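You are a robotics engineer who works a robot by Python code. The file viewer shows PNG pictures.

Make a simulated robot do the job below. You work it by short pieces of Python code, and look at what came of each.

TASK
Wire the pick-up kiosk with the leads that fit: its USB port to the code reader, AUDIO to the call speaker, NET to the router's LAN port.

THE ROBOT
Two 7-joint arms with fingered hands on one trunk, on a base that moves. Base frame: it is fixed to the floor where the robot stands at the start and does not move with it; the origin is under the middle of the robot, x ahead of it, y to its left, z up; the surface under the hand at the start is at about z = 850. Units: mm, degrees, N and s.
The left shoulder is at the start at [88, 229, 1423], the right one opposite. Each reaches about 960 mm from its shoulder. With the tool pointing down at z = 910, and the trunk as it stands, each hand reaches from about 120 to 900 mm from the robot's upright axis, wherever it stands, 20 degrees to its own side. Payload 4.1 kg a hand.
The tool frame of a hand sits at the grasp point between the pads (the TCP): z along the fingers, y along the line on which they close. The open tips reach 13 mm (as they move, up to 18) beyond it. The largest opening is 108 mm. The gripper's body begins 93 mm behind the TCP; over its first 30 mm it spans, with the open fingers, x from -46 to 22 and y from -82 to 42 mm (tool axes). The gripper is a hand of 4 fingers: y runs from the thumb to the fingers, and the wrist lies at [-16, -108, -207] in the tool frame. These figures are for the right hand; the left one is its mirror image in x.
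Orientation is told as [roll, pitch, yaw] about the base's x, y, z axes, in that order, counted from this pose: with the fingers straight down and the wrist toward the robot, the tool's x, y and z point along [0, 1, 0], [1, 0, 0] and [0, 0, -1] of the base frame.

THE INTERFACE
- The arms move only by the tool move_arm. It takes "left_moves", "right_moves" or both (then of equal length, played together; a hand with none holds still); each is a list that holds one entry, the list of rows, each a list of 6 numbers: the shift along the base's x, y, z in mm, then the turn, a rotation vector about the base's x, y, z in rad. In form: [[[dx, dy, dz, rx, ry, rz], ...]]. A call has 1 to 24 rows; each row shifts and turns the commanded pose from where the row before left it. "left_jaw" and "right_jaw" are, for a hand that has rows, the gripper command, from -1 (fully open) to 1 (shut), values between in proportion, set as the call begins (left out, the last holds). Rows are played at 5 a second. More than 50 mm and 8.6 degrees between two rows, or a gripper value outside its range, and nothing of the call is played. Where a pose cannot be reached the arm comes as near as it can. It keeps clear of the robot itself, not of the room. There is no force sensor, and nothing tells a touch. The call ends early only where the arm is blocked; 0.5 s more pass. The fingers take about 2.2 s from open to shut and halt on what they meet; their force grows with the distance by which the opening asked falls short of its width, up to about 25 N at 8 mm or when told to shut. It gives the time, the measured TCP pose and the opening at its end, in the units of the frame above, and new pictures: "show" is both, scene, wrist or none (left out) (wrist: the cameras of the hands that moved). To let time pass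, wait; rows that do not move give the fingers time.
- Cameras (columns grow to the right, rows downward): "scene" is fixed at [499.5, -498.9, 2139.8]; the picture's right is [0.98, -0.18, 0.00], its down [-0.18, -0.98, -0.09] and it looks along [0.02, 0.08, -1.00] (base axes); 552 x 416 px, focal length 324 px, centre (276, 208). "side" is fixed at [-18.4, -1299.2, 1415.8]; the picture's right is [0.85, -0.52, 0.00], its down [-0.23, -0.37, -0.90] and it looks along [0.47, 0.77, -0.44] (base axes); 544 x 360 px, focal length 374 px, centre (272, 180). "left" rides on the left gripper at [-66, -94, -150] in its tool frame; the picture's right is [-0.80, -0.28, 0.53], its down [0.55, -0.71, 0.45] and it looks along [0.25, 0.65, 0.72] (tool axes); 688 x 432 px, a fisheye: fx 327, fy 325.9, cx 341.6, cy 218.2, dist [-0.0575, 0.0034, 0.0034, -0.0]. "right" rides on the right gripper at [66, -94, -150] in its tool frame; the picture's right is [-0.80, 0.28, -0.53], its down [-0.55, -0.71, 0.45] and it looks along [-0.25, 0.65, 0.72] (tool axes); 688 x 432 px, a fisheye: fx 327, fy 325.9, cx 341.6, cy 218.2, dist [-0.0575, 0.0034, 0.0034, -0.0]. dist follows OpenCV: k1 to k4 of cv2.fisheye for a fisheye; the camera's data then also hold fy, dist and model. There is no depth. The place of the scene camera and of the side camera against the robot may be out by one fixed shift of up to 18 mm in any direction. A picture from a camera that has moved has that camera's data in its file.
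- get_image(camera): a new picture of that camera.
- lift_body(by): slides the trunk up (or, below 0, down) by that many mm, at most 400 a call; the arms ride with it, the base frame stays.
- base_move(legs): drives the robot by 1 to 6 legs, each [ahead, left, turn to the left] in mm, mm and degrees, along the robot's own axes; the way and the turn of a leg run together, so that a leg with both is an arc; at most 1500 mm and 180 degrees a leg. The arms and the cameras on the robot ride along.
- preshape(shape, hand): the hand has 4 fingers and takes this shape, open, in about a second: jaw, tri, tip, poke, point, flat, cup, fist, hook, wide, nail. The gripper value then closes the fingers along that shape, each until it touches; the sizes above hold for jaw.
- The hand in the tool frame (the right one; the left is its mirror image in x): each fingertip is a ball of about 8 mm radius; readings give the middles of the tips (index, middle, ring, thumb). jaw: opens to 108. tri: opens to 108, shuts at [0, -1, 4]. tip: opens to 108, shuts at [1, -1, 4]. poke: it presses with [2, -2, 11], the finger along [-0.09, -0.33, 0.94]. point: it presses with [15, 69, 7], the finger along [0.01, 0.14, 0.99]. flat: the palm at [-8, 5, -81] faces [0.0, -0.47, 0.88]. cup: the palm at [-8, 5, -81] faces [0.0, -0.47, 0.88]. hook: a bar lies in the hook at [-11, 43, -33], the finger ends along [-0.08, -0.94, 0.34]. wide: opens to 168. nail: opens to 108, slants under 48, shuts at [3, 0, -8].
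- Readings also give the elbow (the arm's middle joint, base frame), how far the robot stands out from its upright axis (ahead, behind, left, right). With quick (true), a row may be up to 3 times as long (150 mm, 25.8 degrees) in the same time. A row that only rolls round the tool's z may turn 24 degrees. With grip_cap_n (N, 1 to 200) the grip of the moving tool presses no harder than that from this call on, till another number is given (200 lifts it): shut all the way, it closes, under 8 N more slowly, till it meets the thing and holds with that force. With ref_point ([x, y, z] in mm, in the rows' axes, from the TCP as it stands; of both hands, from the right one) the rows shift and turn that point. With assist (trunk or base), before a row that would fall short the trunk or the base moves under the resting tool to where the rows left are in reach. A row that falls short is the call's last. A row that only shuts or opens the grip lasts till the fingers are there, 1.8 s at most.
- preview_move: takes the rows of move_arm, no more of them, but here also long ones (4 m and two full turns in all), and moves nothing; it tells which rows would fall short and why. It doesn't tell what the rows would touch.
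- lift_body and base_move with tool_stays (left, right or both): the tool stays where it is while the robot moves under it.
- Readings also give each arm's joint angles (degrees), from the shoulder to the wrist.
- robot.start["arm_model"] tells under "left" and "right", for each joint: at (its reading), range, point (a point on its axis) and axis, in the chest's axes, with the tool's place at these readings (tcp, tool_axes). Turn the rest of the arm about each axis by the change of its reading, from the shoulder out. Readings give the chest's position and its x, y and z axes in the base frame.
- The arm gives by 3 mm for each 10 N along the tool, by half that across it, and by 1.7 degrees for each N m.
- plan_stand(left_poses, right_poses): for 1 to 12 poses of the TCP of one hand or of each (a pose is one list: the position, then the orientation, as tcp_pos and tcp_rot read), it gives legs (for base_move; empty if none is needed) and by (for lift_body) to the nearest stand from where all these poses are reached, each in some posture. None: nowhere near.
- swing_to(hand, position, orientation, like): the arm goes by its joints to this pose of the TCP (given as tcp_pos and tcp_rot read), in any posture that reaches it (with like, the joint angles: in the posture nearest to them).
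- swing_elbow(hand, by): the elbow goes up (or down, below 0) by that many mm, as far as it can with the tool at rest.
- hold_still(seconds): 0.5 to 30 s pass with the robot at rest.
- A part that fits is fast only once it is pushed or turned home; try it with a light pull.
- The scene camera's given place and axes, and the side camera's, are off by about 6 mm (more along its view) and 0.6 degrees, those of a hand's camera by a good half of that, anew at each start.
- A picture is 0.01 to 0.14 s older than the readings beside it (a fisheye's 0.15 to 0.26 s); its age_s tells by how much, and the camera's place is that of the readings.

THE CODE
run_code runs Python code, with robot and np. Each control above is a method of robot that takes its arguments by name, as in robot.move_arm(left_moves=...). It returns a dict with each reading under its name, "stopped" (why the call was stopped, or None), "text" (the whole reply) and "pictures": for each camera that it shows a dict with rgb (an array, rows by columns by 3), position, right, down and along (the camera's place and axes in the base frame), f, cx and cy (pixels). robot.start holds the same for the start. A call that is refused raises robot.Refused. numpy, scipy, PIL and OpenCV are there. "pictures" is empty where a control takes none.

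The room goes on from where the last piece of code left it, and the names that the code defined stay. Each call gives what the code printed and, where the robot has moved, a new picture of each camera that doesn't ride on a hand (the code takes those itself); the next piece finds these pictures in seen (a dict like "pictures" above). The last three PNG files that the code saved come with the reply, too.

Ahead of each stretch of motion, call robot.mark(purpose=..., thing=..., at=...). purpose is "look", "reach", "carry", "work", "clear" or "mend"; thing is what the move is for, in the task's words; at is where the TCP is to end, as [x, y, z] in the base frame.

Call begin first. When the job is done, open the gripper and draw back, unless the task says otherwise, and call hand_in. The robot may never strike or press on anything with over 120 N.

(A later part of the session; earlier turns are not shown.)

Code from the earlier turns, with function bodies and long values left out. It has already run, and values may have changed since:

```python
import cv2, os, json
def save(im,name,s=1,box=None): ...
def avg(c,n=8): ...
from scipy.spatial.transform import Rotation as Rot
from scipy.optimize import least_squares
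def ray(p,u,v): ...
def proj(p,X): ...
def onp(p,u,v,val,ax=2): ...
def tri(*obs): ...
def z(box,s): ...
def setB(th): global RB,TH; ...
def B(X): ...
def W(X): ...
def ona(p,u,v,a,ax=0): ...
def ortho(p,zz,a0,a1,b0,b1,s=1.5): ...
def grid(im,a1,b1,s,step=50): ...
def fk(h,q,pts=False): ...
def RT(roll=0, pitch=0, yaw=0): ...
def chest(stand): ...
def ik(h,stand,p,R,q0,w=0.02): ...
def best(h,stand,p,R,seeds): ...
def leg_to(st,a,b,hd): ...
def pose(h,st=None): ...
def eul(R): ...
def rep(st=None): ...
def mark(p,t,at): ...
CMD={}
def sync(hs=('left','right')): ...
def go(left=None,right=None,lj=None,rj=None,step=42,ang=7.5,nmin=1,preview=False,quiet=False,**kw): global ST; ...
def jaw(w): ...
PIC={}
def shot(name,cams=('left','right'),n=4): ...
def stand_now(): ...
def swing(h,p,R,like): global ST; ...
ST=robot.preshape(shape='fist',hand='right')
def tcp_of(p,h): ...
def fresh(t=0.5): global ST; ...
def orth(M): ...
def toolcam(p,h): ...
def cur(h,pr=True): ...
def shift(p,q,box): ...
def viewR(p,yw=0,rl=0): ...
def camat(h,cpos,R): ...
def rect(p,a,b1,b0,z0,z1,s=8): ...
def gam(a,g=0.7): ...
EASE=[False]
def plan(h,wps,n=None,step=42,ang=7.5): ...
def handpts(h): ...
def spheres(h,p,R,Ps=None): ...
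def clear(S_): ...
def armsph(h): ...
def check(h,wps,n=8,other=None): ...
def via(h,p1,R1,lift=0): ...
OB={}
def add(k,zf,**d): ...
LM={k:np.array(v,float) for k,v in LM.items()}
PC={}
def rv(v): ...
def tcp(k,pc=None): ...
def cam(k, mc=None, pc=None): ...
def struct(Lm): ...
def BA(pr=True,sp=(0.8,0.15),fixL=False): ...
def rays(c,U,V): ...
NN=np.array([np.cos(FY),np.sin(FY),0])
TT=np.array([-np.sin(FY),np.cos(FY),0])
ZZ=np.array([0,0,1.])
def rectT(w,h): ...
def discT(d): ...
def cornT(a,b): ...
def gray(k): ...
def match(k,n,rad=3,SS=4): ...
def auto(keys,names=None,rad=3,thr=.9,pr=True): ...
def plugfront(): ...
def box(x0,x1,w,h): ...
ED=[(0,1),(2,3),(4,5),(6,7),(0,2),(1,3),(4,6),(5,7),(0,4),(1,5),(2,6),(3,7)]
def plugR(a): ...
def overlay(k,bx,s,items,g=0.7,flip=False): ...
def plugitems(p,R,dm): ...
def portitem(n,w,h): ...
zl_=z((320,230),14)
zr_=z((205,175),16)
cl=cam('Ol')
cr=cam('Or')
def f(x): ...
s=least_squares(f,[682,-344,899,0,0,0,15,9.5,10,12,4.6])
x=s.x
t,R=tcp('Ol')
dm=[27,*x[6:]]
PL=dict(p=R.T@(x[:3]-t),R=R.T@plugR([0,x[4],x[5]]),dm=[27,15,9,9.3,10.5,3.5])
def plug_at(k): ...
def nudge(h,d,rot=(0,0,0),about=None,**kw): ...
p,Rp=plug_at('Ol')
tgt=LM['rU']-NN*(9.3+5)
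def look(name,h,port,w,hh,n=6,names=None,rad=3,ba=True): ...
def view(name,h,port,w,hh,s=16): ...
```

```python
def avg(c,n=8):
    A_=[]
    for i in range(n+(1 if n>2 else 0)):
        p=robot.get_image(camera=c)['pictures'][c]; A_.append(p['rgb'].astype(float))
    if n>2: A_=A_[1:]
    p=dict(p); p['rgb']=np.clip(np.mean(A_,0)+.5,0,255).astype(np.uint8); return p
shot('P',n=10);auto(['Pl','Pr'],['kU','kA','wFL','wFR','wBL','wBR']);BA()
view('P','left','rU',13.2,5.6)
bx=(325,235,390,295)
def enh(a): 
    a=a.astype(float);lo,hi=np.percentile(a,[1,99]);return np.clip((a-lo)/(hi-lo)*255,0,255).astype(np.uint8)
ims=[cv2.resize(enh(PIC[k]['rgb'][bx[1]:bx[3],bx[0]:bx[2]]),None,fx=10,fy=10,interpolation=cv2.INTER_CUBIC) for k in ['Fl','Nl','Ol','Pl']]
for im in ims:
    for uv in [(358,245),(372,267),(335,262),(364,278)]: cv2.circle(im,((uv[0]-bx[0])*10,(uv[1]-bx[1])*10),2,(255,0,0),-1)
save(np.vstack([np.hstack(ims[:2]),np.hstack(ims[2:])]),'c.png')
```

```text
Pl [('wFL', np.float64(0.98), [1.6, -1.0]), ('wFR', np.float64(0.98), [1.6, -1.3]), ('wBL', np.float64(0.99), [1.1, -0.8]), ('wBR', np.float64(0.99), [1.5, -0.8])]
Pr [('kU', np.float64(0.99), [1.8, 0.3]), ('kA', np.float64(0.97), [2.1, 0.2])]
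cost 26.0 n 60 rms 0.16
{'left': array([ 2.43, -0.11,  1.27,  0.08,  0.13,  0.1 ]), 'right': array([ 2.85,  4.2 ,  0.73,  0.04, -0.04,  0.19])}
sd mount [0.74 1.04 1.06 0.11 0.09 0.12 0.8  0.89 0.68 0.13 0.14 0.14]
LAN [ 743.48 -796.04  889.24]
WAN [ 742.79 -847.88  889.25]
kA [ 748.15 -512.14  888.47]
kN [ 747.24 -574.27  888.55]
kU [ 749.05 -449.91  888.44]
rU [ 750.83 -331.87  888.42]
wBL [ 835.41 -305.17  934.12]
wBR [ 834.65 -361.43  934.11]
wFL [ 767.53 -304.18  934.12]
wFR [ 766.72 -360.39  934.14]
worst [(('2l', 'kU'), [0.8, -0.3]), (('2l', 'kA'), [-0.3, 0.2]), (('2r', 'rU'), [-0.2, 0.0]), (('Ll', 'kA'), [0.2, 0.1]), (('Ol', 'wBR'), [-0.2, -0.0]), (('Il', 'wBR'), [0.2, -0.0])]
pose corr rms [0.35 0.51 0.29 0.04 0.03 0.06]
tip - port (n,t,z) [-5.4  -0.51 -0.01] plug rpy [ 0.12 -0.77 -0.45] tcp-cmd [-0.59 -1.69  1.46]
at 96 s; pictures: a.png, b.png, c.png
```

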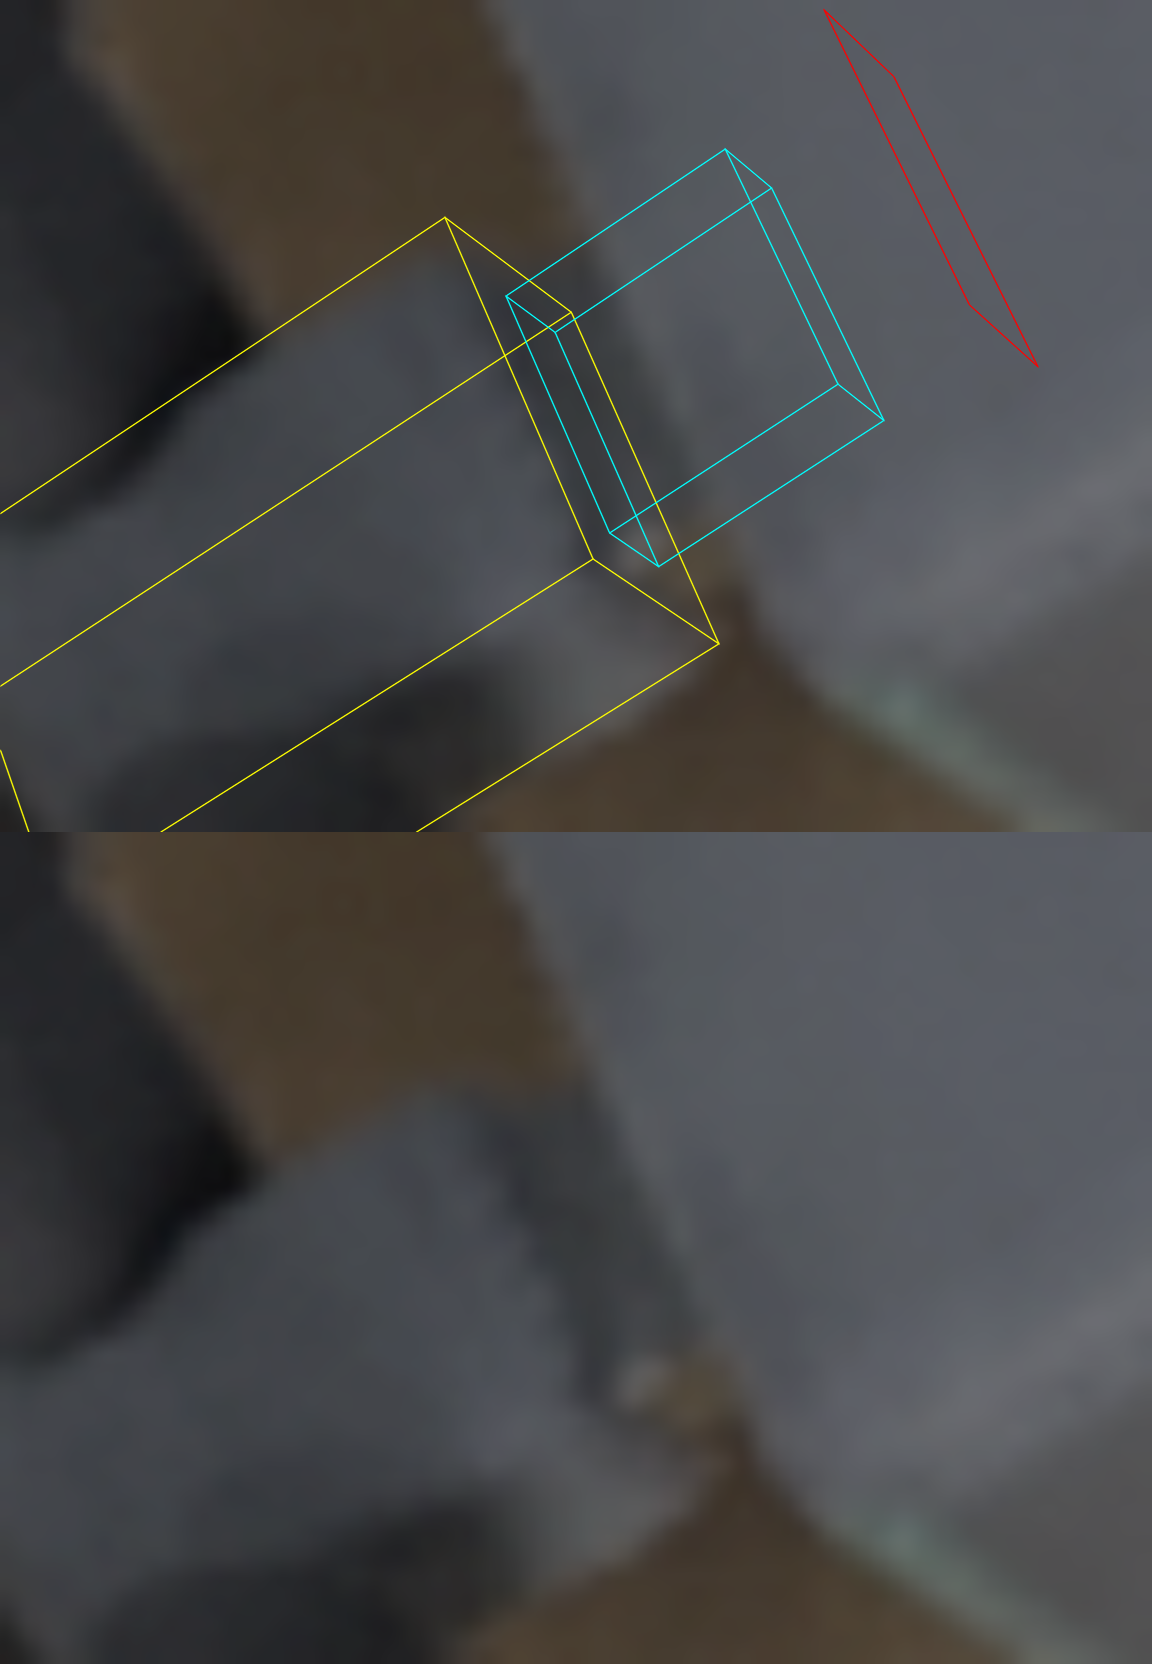

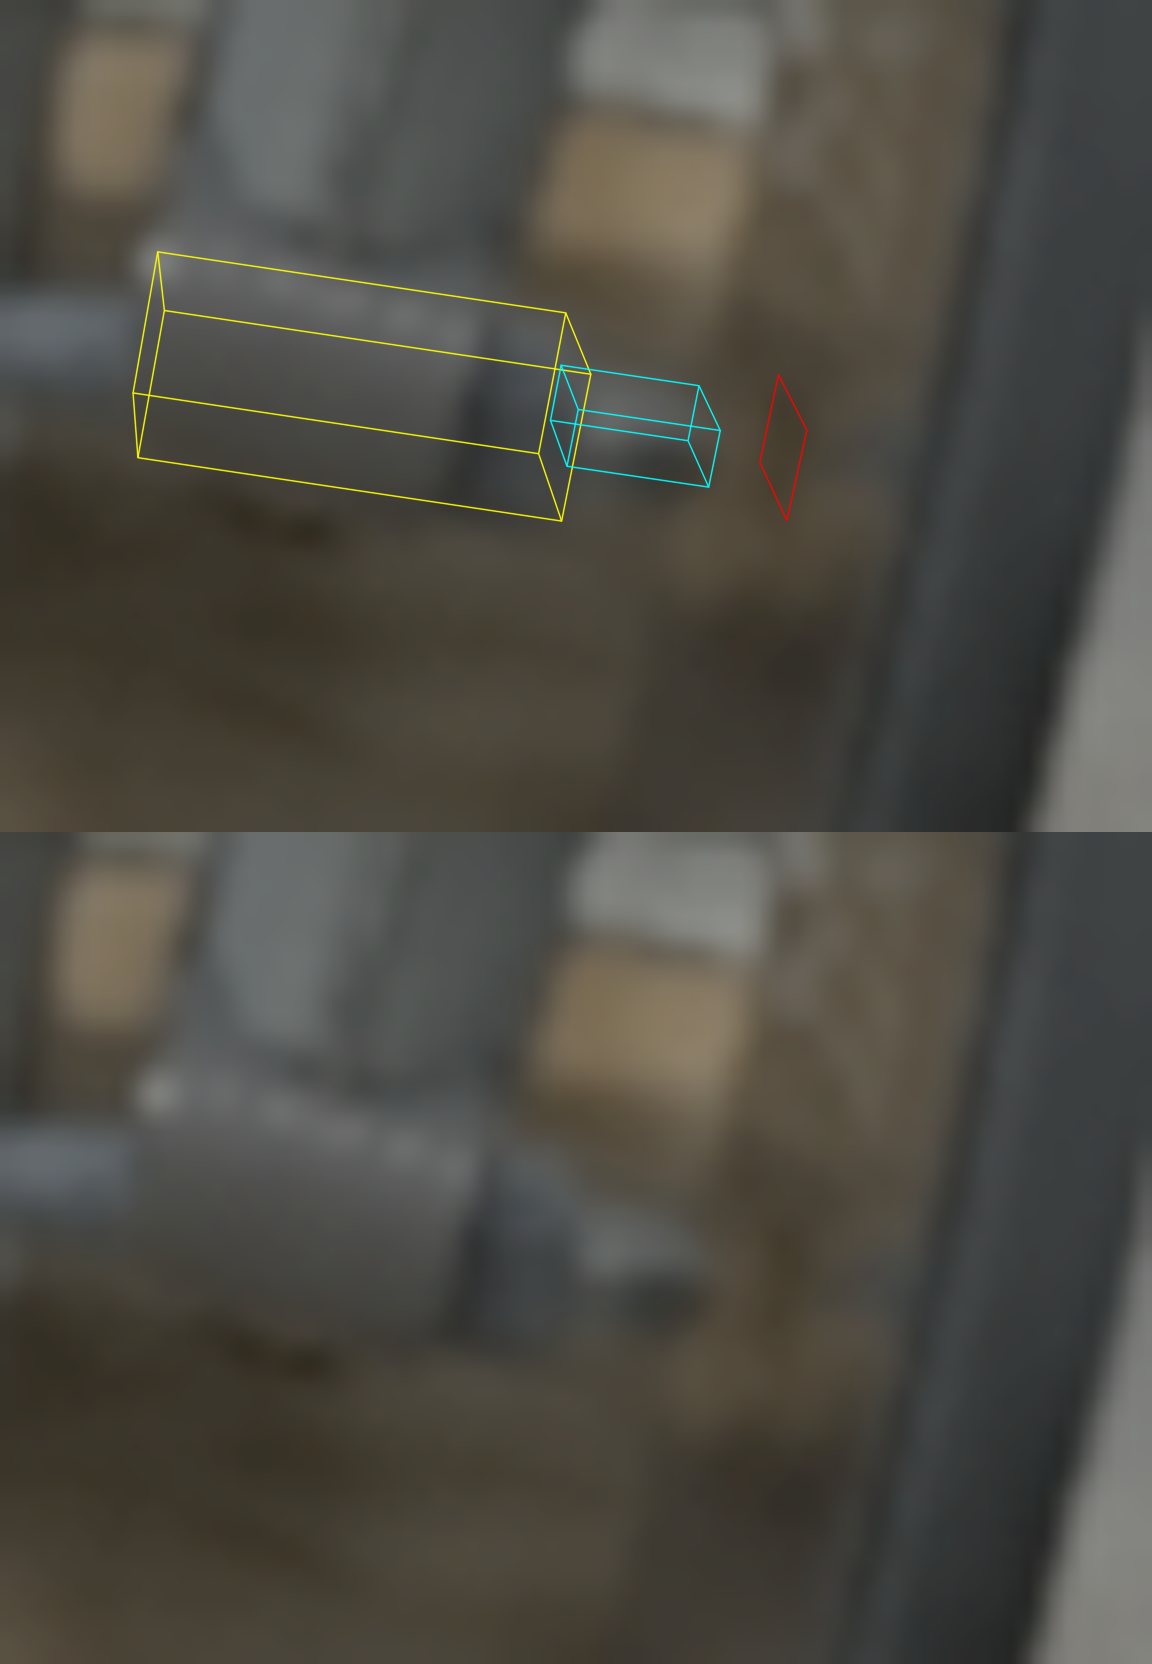

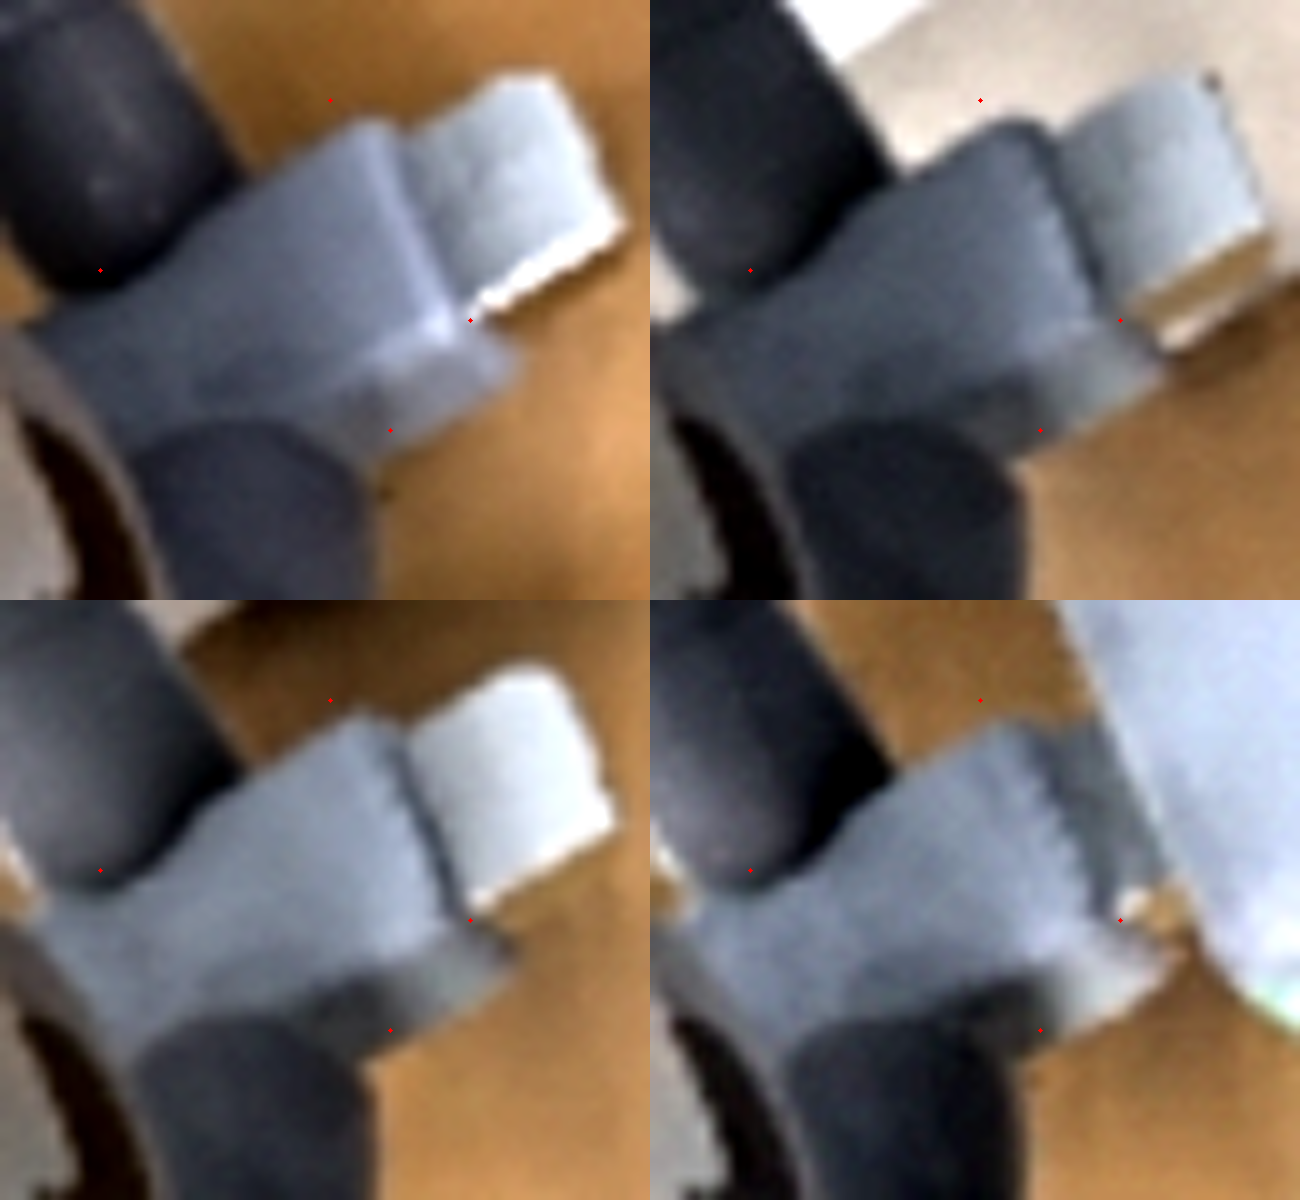

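```python
def fitplug(h,kh,obs,dm,free=(1,2,3,4,5),prior=(2,2,3),pr=True):
    # obs: (key, zoomfun, kind, model point(s) as function of dims, pixels, sigma); own-camera pictures use their own tcp, others the tcp of kh
    R00=np.array([[-1,0,0],[0,1,0],[0,0,-1.]]).T if h=='left' else np.array([[1,0,0],[0,-1,0],[0,0,-1.]]).T
    def un(x):
        d=np.array(dm,float);d[list(free)]+=x[6:];return x[:3],R00@plugR(x[3:6]),d
    def f(x):
        p,R,d=un(x);r=[];L_,w,hh,tl,tw,th=d
        def pt(c):
            part,xx,y,zz=c
            return np.array([xx*L_,y*w/2,zz*hh/2]) if part=='b' else np.array([xx*tl,y*tw/2,zz*th/2])
        for k,zf,c0,c1,uvs,sg in obs:
            t,Rt=tcp(k if k[-1]==h[0] else k[:-1]+h[0]);c=cam(k);Wd=lambda c_:t+Rt@(p+R@pt(c_))
            if c1 is None: r+=list((proj(c,Wd(c0))-zf(*uvs))/sg)
            else:
                a,b=proj(c,[Wd(c0),Wd(c1)]);n=np.array([a[1]-b[1],b[0]-a[0]]);n/=np.linalg.norm(n);r+=[n@(np.array(zf(*uv))-a)/sg for uv in uvs]
        return np.r_[r,x[3:6]/prior,x[6:]/.5]
    s=least_squares(f,np.r_[PL['p'],0,0,0,np.zeros(len(free))]);p,R,d=un(s.x)
    if pr: print('p',p,'ang',s.x[3:6],'dims',d,'sd',np.sqrt(np.diag(np.linalg.inv(s.jac.T@s.jac)))[:6],'res',s.fun.round(1))
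    PL.update(p=p,R=R,dm=list(d))
def zview(k,h,s=16,half=(36,26)):
    p,Rp=plug_at(k[:-1]+h[0]);u=proj(cam(k),p).round().astype(int);bx=(u[0]-half[0],u[1]-half[1]);fl=cam(k)['down'][2]>0;zz=z(bx,s);Wd,Hh=2*half[0]*s,2*half[1]*s
    return (lambda a,b:zz(Wd-1-a,Hh-1-b%Hh)) if fl else (lambda a,b:zz(a,b%Hh))
zN=lambda a,b:z((325,235),10)(a%650,b%600);zP=zview('Pr','left')
obs=[('Nl',zN,('t',0,-1,-1),('t',1,-1,-1),[(1155,333),(1262,262)],.3),('Nl',zN,('t',0,-1,1),('t',1,-1,1),[(1125,298),(1250,228)],.3),('Nl',zN,('t',0,1,1),('t',1,1,1),[(1065,137),(1150,83)],.3),
 ('Nl',zN,('b',0,1,1),('b',-1,1,1),[(905,170),(990,122),(700,322)],.3),('Nl',zN,('b',0,-1,-1),('b',-1,-1,-1),[(1030,458),(1150,385)],.3),
 ('Ol',zl_,('b',0,1,1),None,(572,222),.4),('Ol',zl_,('b',0,-1,1),None,(703,515),.4),('Ol',zl_,('b',0,-1,-1),None,(800,570),.4),('Ol',zl_,('t',1,-1,1),None,(938,385),.4),('Ol',zl_,('t',1,1,1),None,(815,148),.5),
 ('Pr',zP,('t',0,1,1),('t',1,1,1),[(640,375)],.4),('Pr',zP,('t',0,-1,-1),('t',1,-1,-1),[(660,500)],.4),('Pr',zP,('b',0,1,1),('b',-1,1,1),[(520,312)],.5),('Pr',zP,('b',0,-1,-1),('b',-1,-1,-1),[(470,512)],.5),
 ('Or',zr_,('b',0,-1,-1),None,(312,245),.6),('Or',zr_,('b',0,1,1),None,(272,465),.6)]
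fitplug('left','Pl',obs,[27,15,9,9.3,11.5,4.5])
view('P','left','rU',13.2,5.6)
```

```text
p [-19.09   1.14  -3.63] ang [ 1.88 -0.07  0.1 ] dims [27.   14.28  9.06  9.48 11.35  3.96] sd [0.14 0.17 0.23 0.97 1.05 0.75] res [ 1.2  0.2 -1.9  0.7  1.1  1.5  2.8  0.8 -2.6  0.1  0.1  0.9  0.6  0.3  0.1  1.9  2.7 -1.8 -1.9  0.5 -0.1 -0.2  0.5 -0.3  0.4  0.7  0.6  0.9 -0.5
  0.9 -0.   0.  -1.4  0.1  0.4 -0.3 -1.1]
tip - port (n,t,z) [-5.43 -1.05 -0.43] plug rpy [ 1.95 -0.07 -0.73] tcp-cmd [-0.59 -1.69  1.46]
at 96 s; pictures: a.png, b.png
```

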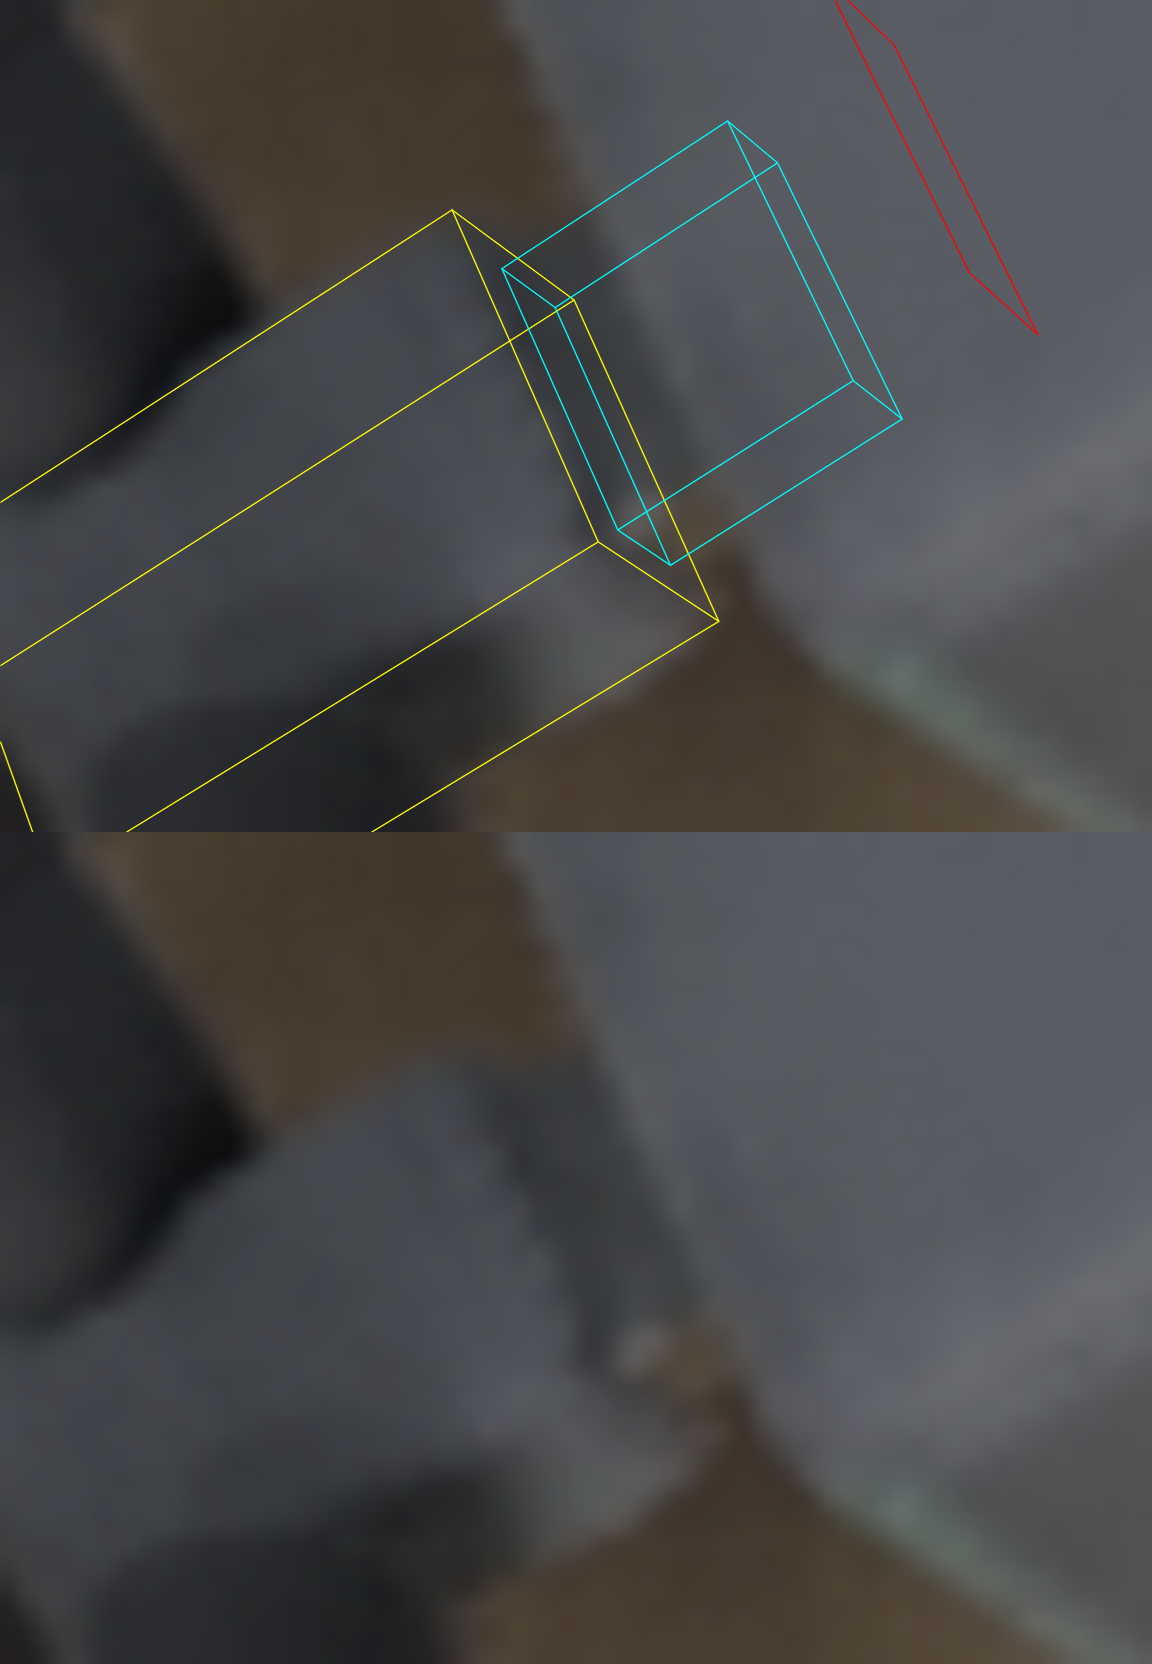

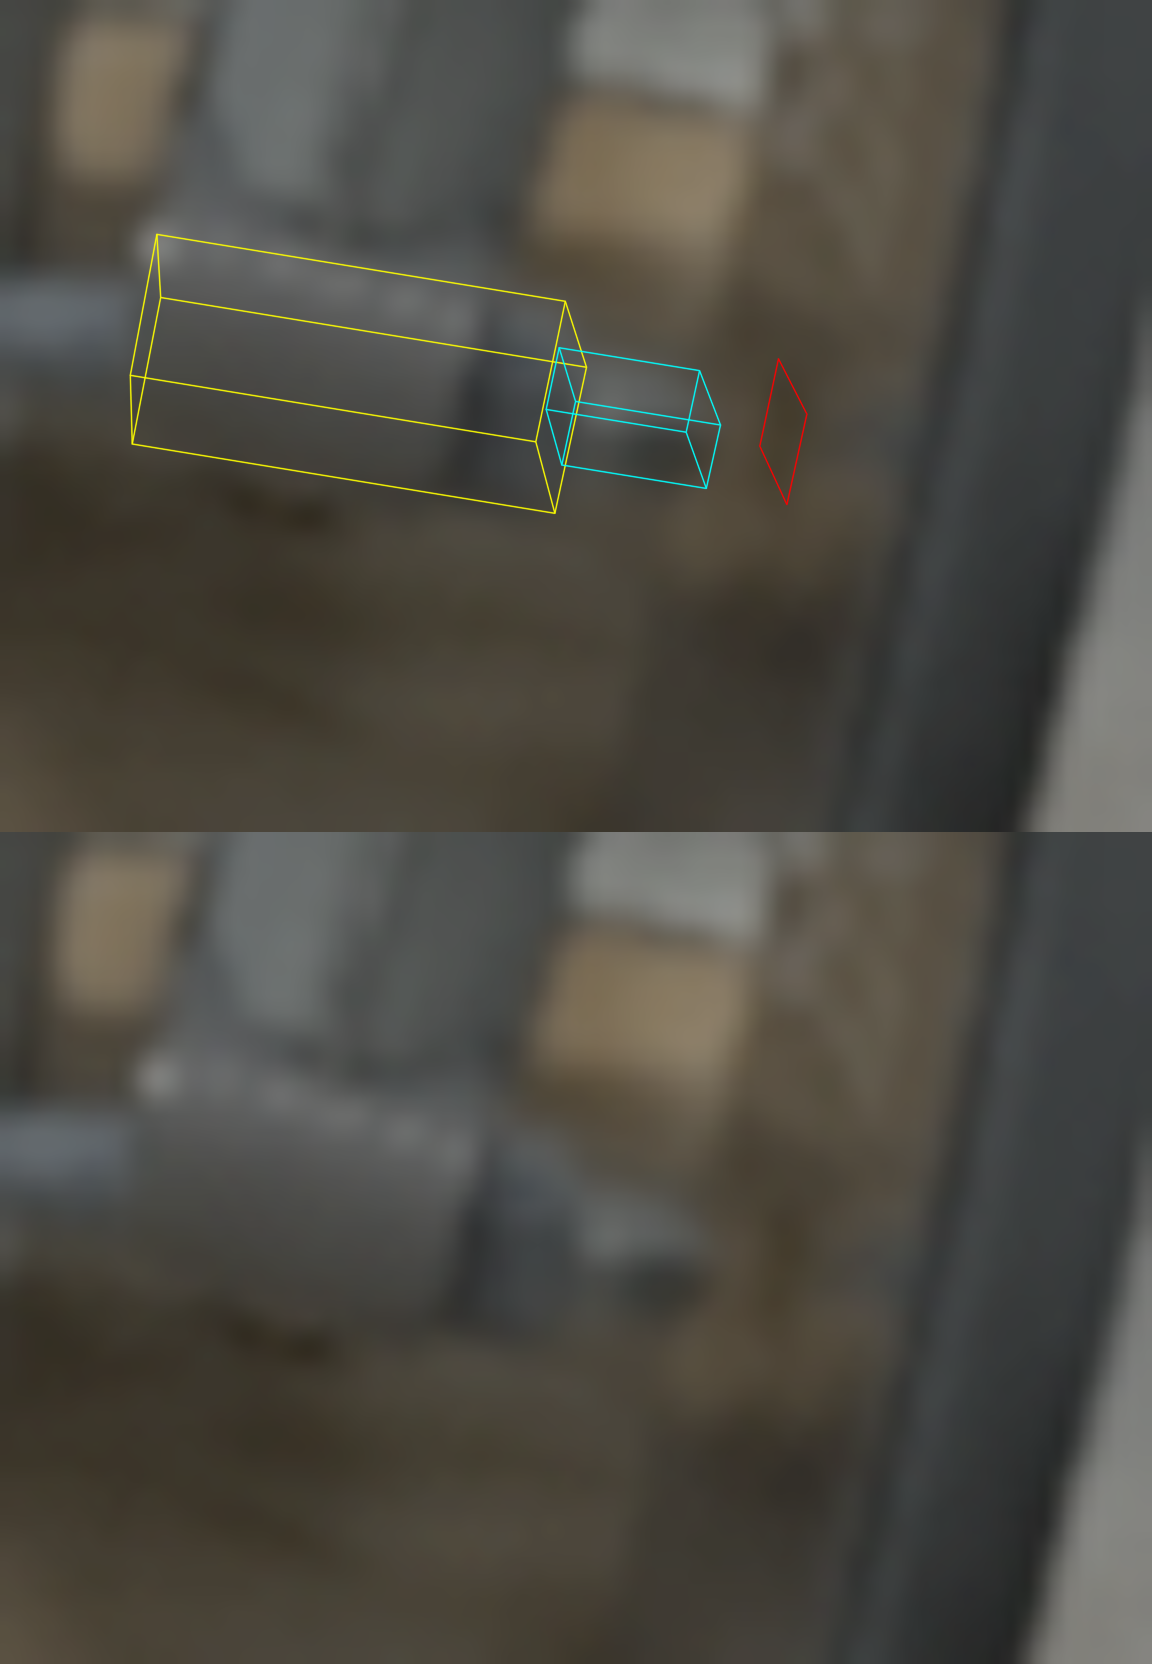

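```python
def solve(k,sp=(0.8,0.15)):
    ns=[n for kk,n in OB if kk==k]
    if not ns: return
    def f(x):
        uv=np.atleast_2d(proj(cam(k,None,x),np.array([LM[n] for n in ns])))
        return np.r_[np.concatenate([(u-OB[(k,n)][0])/OB[(k,n)][1] for u,n in zip(uv,ns)]),x/([sp[0]]*3+[sp[1]]*3)]
    PC[k]=least_squares(f,np.zeros(6),loss='soft_l1',f_scale=2).x
def look(name,h,port,w,hh,n=6,names=None,rad=4,keep=False):
    shot(name,n=n)
    for k in [name+'l',name+'r']:
        PC.pop(k,None)
        for kk in [q for q in OB if q[0]==k]: del OB[kk]
        auto([k],names[k[-1]] if isinstance(names,dict) else names,rad);solve(k)
        if not keep:
            for kk in [q for q in OB if q[0]==k]: del OB[kk]
    view(name,h,port,w,hh)
NM={'l':['wFL','wFR','wBL','wBR'],'r':['kU','kA']}
mark('work','USB lead into the code reader',CMD['left'][0]+NN*15)
EASE[0]=False
p0=CMD['left'][0]+TT*1.0+ZZ*.4
go(left=[(p0+NN*3,None),(p0+NN*9.5,None)],step=2.5);print(ST['left_fingertips'])
look('Q','left','rU',13.2,5.6,names=NM)
```

```text
left [ 725.05 -332.4   884.  ] [ 0.1 -0.2 89.1] dev [-1.85 -1.36  0.71] [0.2 0.1 0. ] w 11.0 q [  78.7   22.7 -119.3   70.9   77.6  -75.4  157.9]
[[-1.7, 12.3, -8.0], [9.0, -1.8, -63.0], [27.1, -4.6, -71.6], [-2.6, -11.9, -8.2]]
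Ql [('wFL', np.float64(0.97), [-1.7, 1.3]), ('wFR', np.float64(0.95), [-2.5, 0.3]), ('wBL', np.float64(0.99), [-2.1, 1.4]), ('wBR', np.float64(0.99), [-2.2, 1.6])]
Qr [('kU', np.float64(0.99), [0.6, 0.2]), ('kA', np.float64(0.97), [0.6, 0.4])]
tip - port (n,t,z) [ 2.78  0.36 -0.24] plug rpy [ 1.98 -0.04 -0.82] tcp-cmd [-1.89 -1.21  1.26]
at 97 s; pictures: scene, side, a.png, b.png
```

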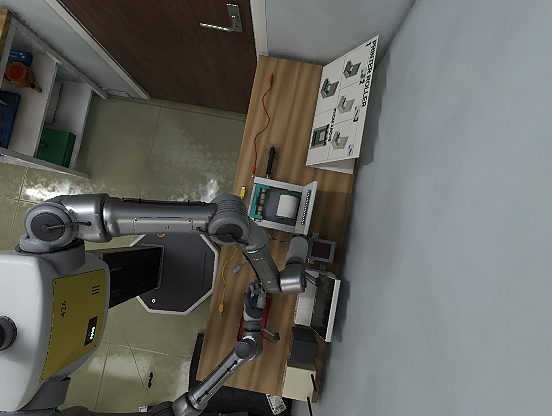

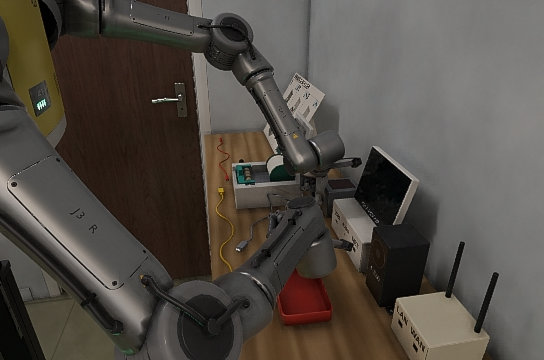

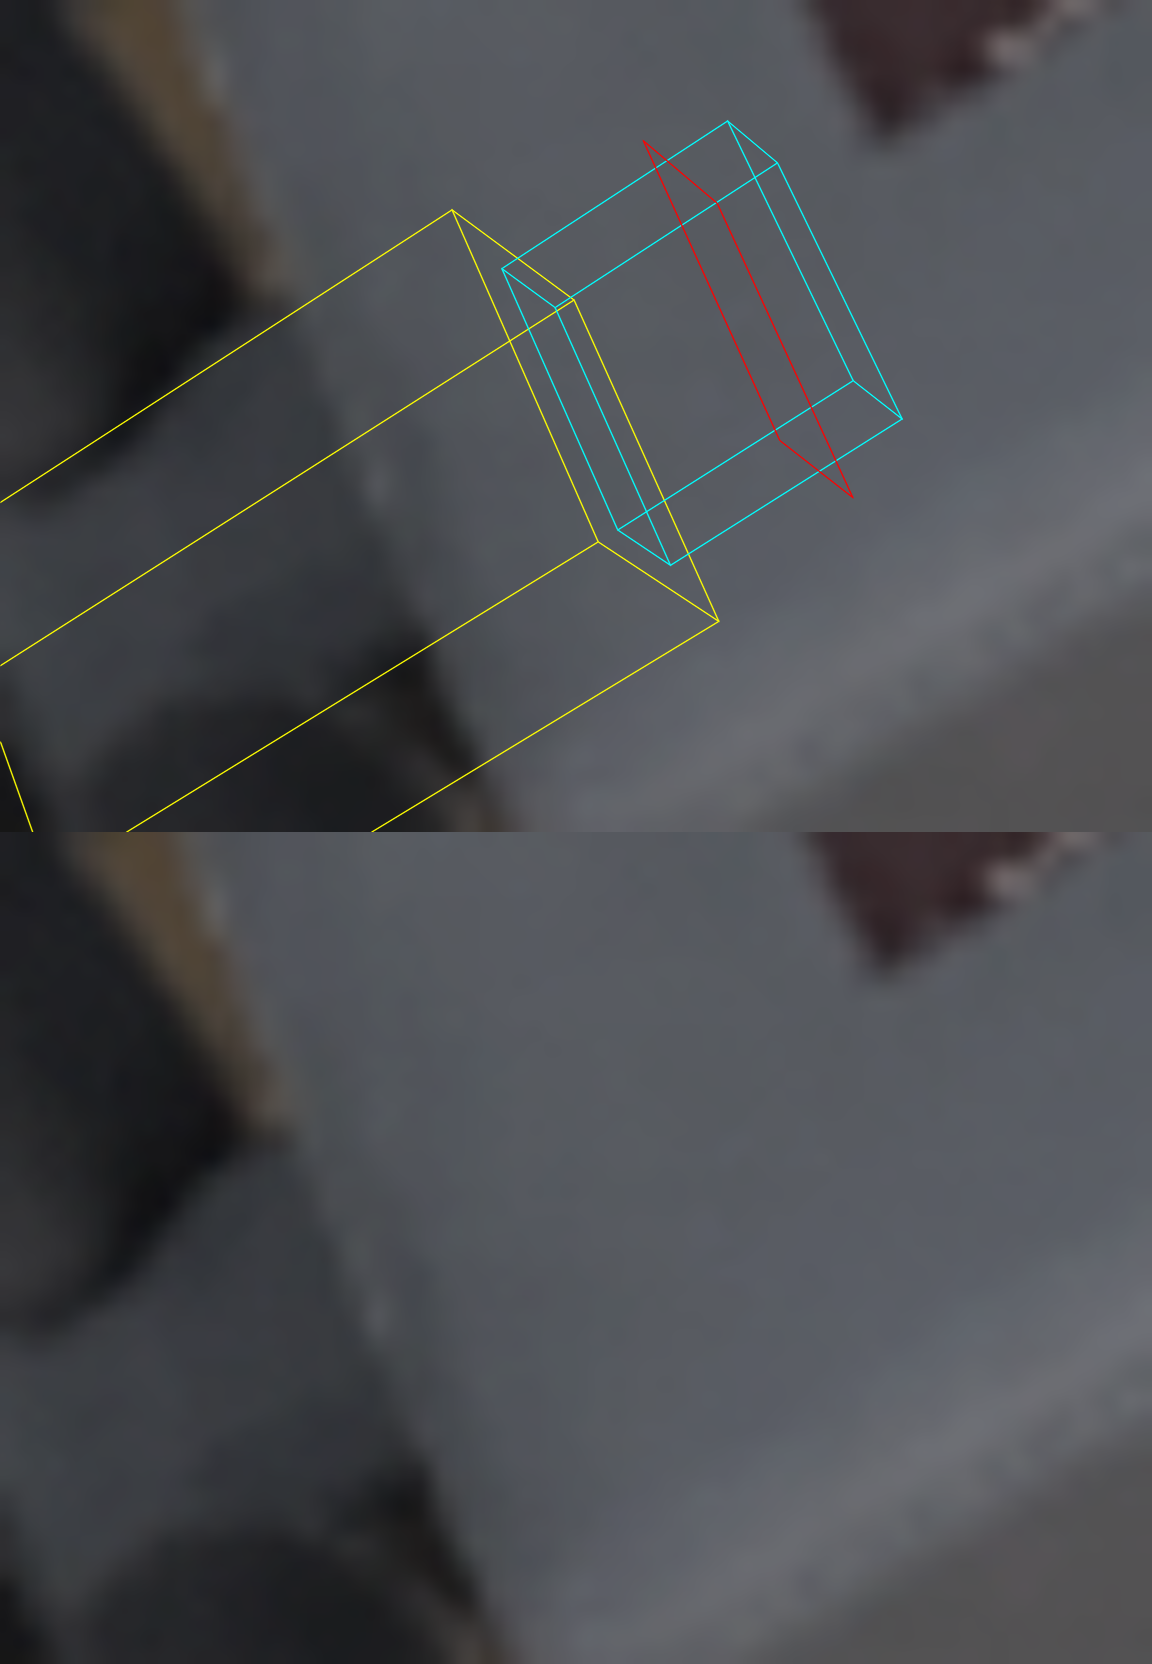

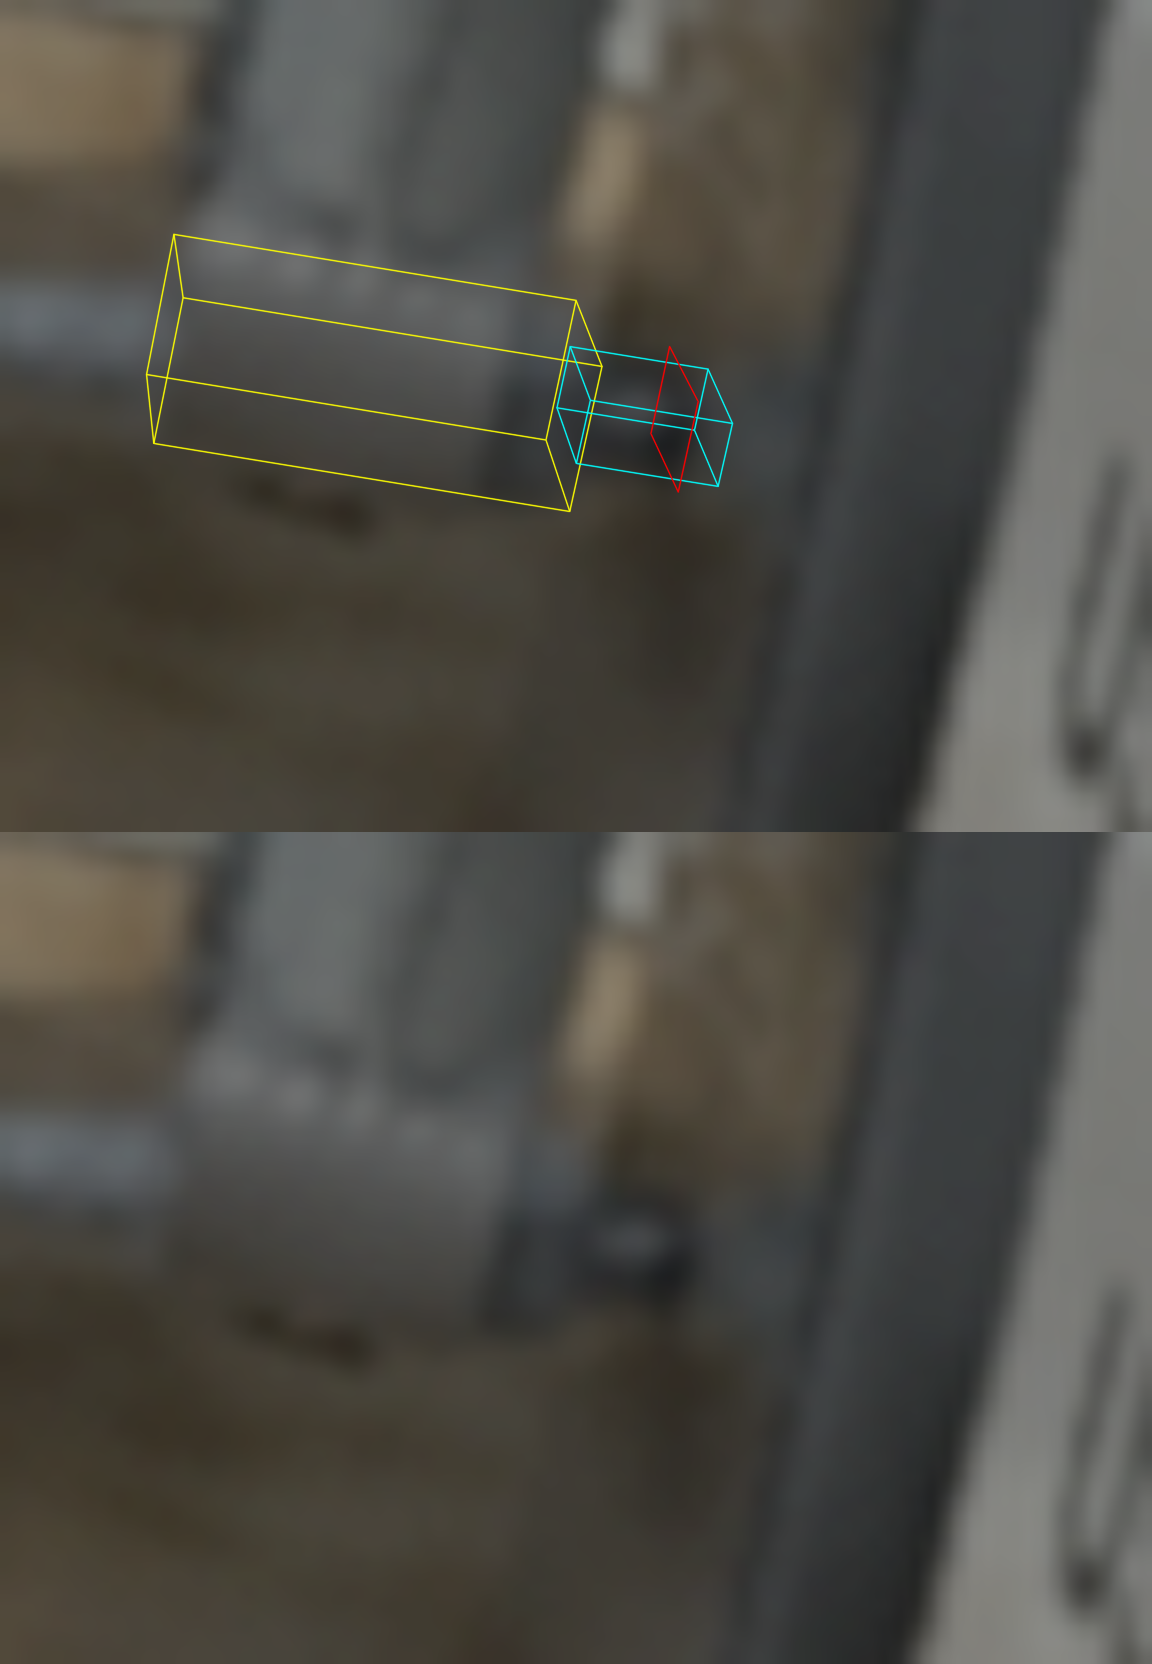

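```python
nudge('left',NN*8.5,step=2.2);print(ST['left_fingertips'])
look('R','left','rU',13.2,5.6,names=NM)
print('thumb',shift(PIC['Pl'],PIC['Rl'],(325,285,365,335)),'index',shift(PIC['Pl'],PIC['Rl'],(305,225,335,262)))
```

```text
left [ 730.84 -333.35  885.  ] [ 0.1 -0.2 89.2] dev [-4.56 -2.18  1.71] [0.2 0.1 0.1] w 11.3 q [  78.3   21.8 -118.9   68.3   78.1  -75.5  156.2]
[[-1.7, 12.3, -8.0], [9.0, -1.8, -63.0], [27.1, -4.6, -71.6], [-2.6, -11.9, -8.2]]
Rl [('wFL', np.float64(0.97), [-0.2, -0.1]), ('wFR', np.float64(0.97), [-0.4, -0.4]), ('wBL', np.float64(0.99), [-0.3, -0.3]), ('wBR', np.float64(0.98), [-0.3, -0.2])]
Rr [('kU', np.float64(0.99), [-1.5, 1.3]), ('kA', np.float64(0.98), [-1.9, 1.8])]
tip - port (n,t,z) [9.94 0.04 0.57] plug rpy [ 2.   -0.02 -0.71] tcp-cmd [-3.23 -1.56  2.08]
thumb (array([-0.86,  0.39]), 0.777) index (array([0.15, 0.16]), 0.784)
at 99 s; pictures: scene, side, a.png, b.png
```

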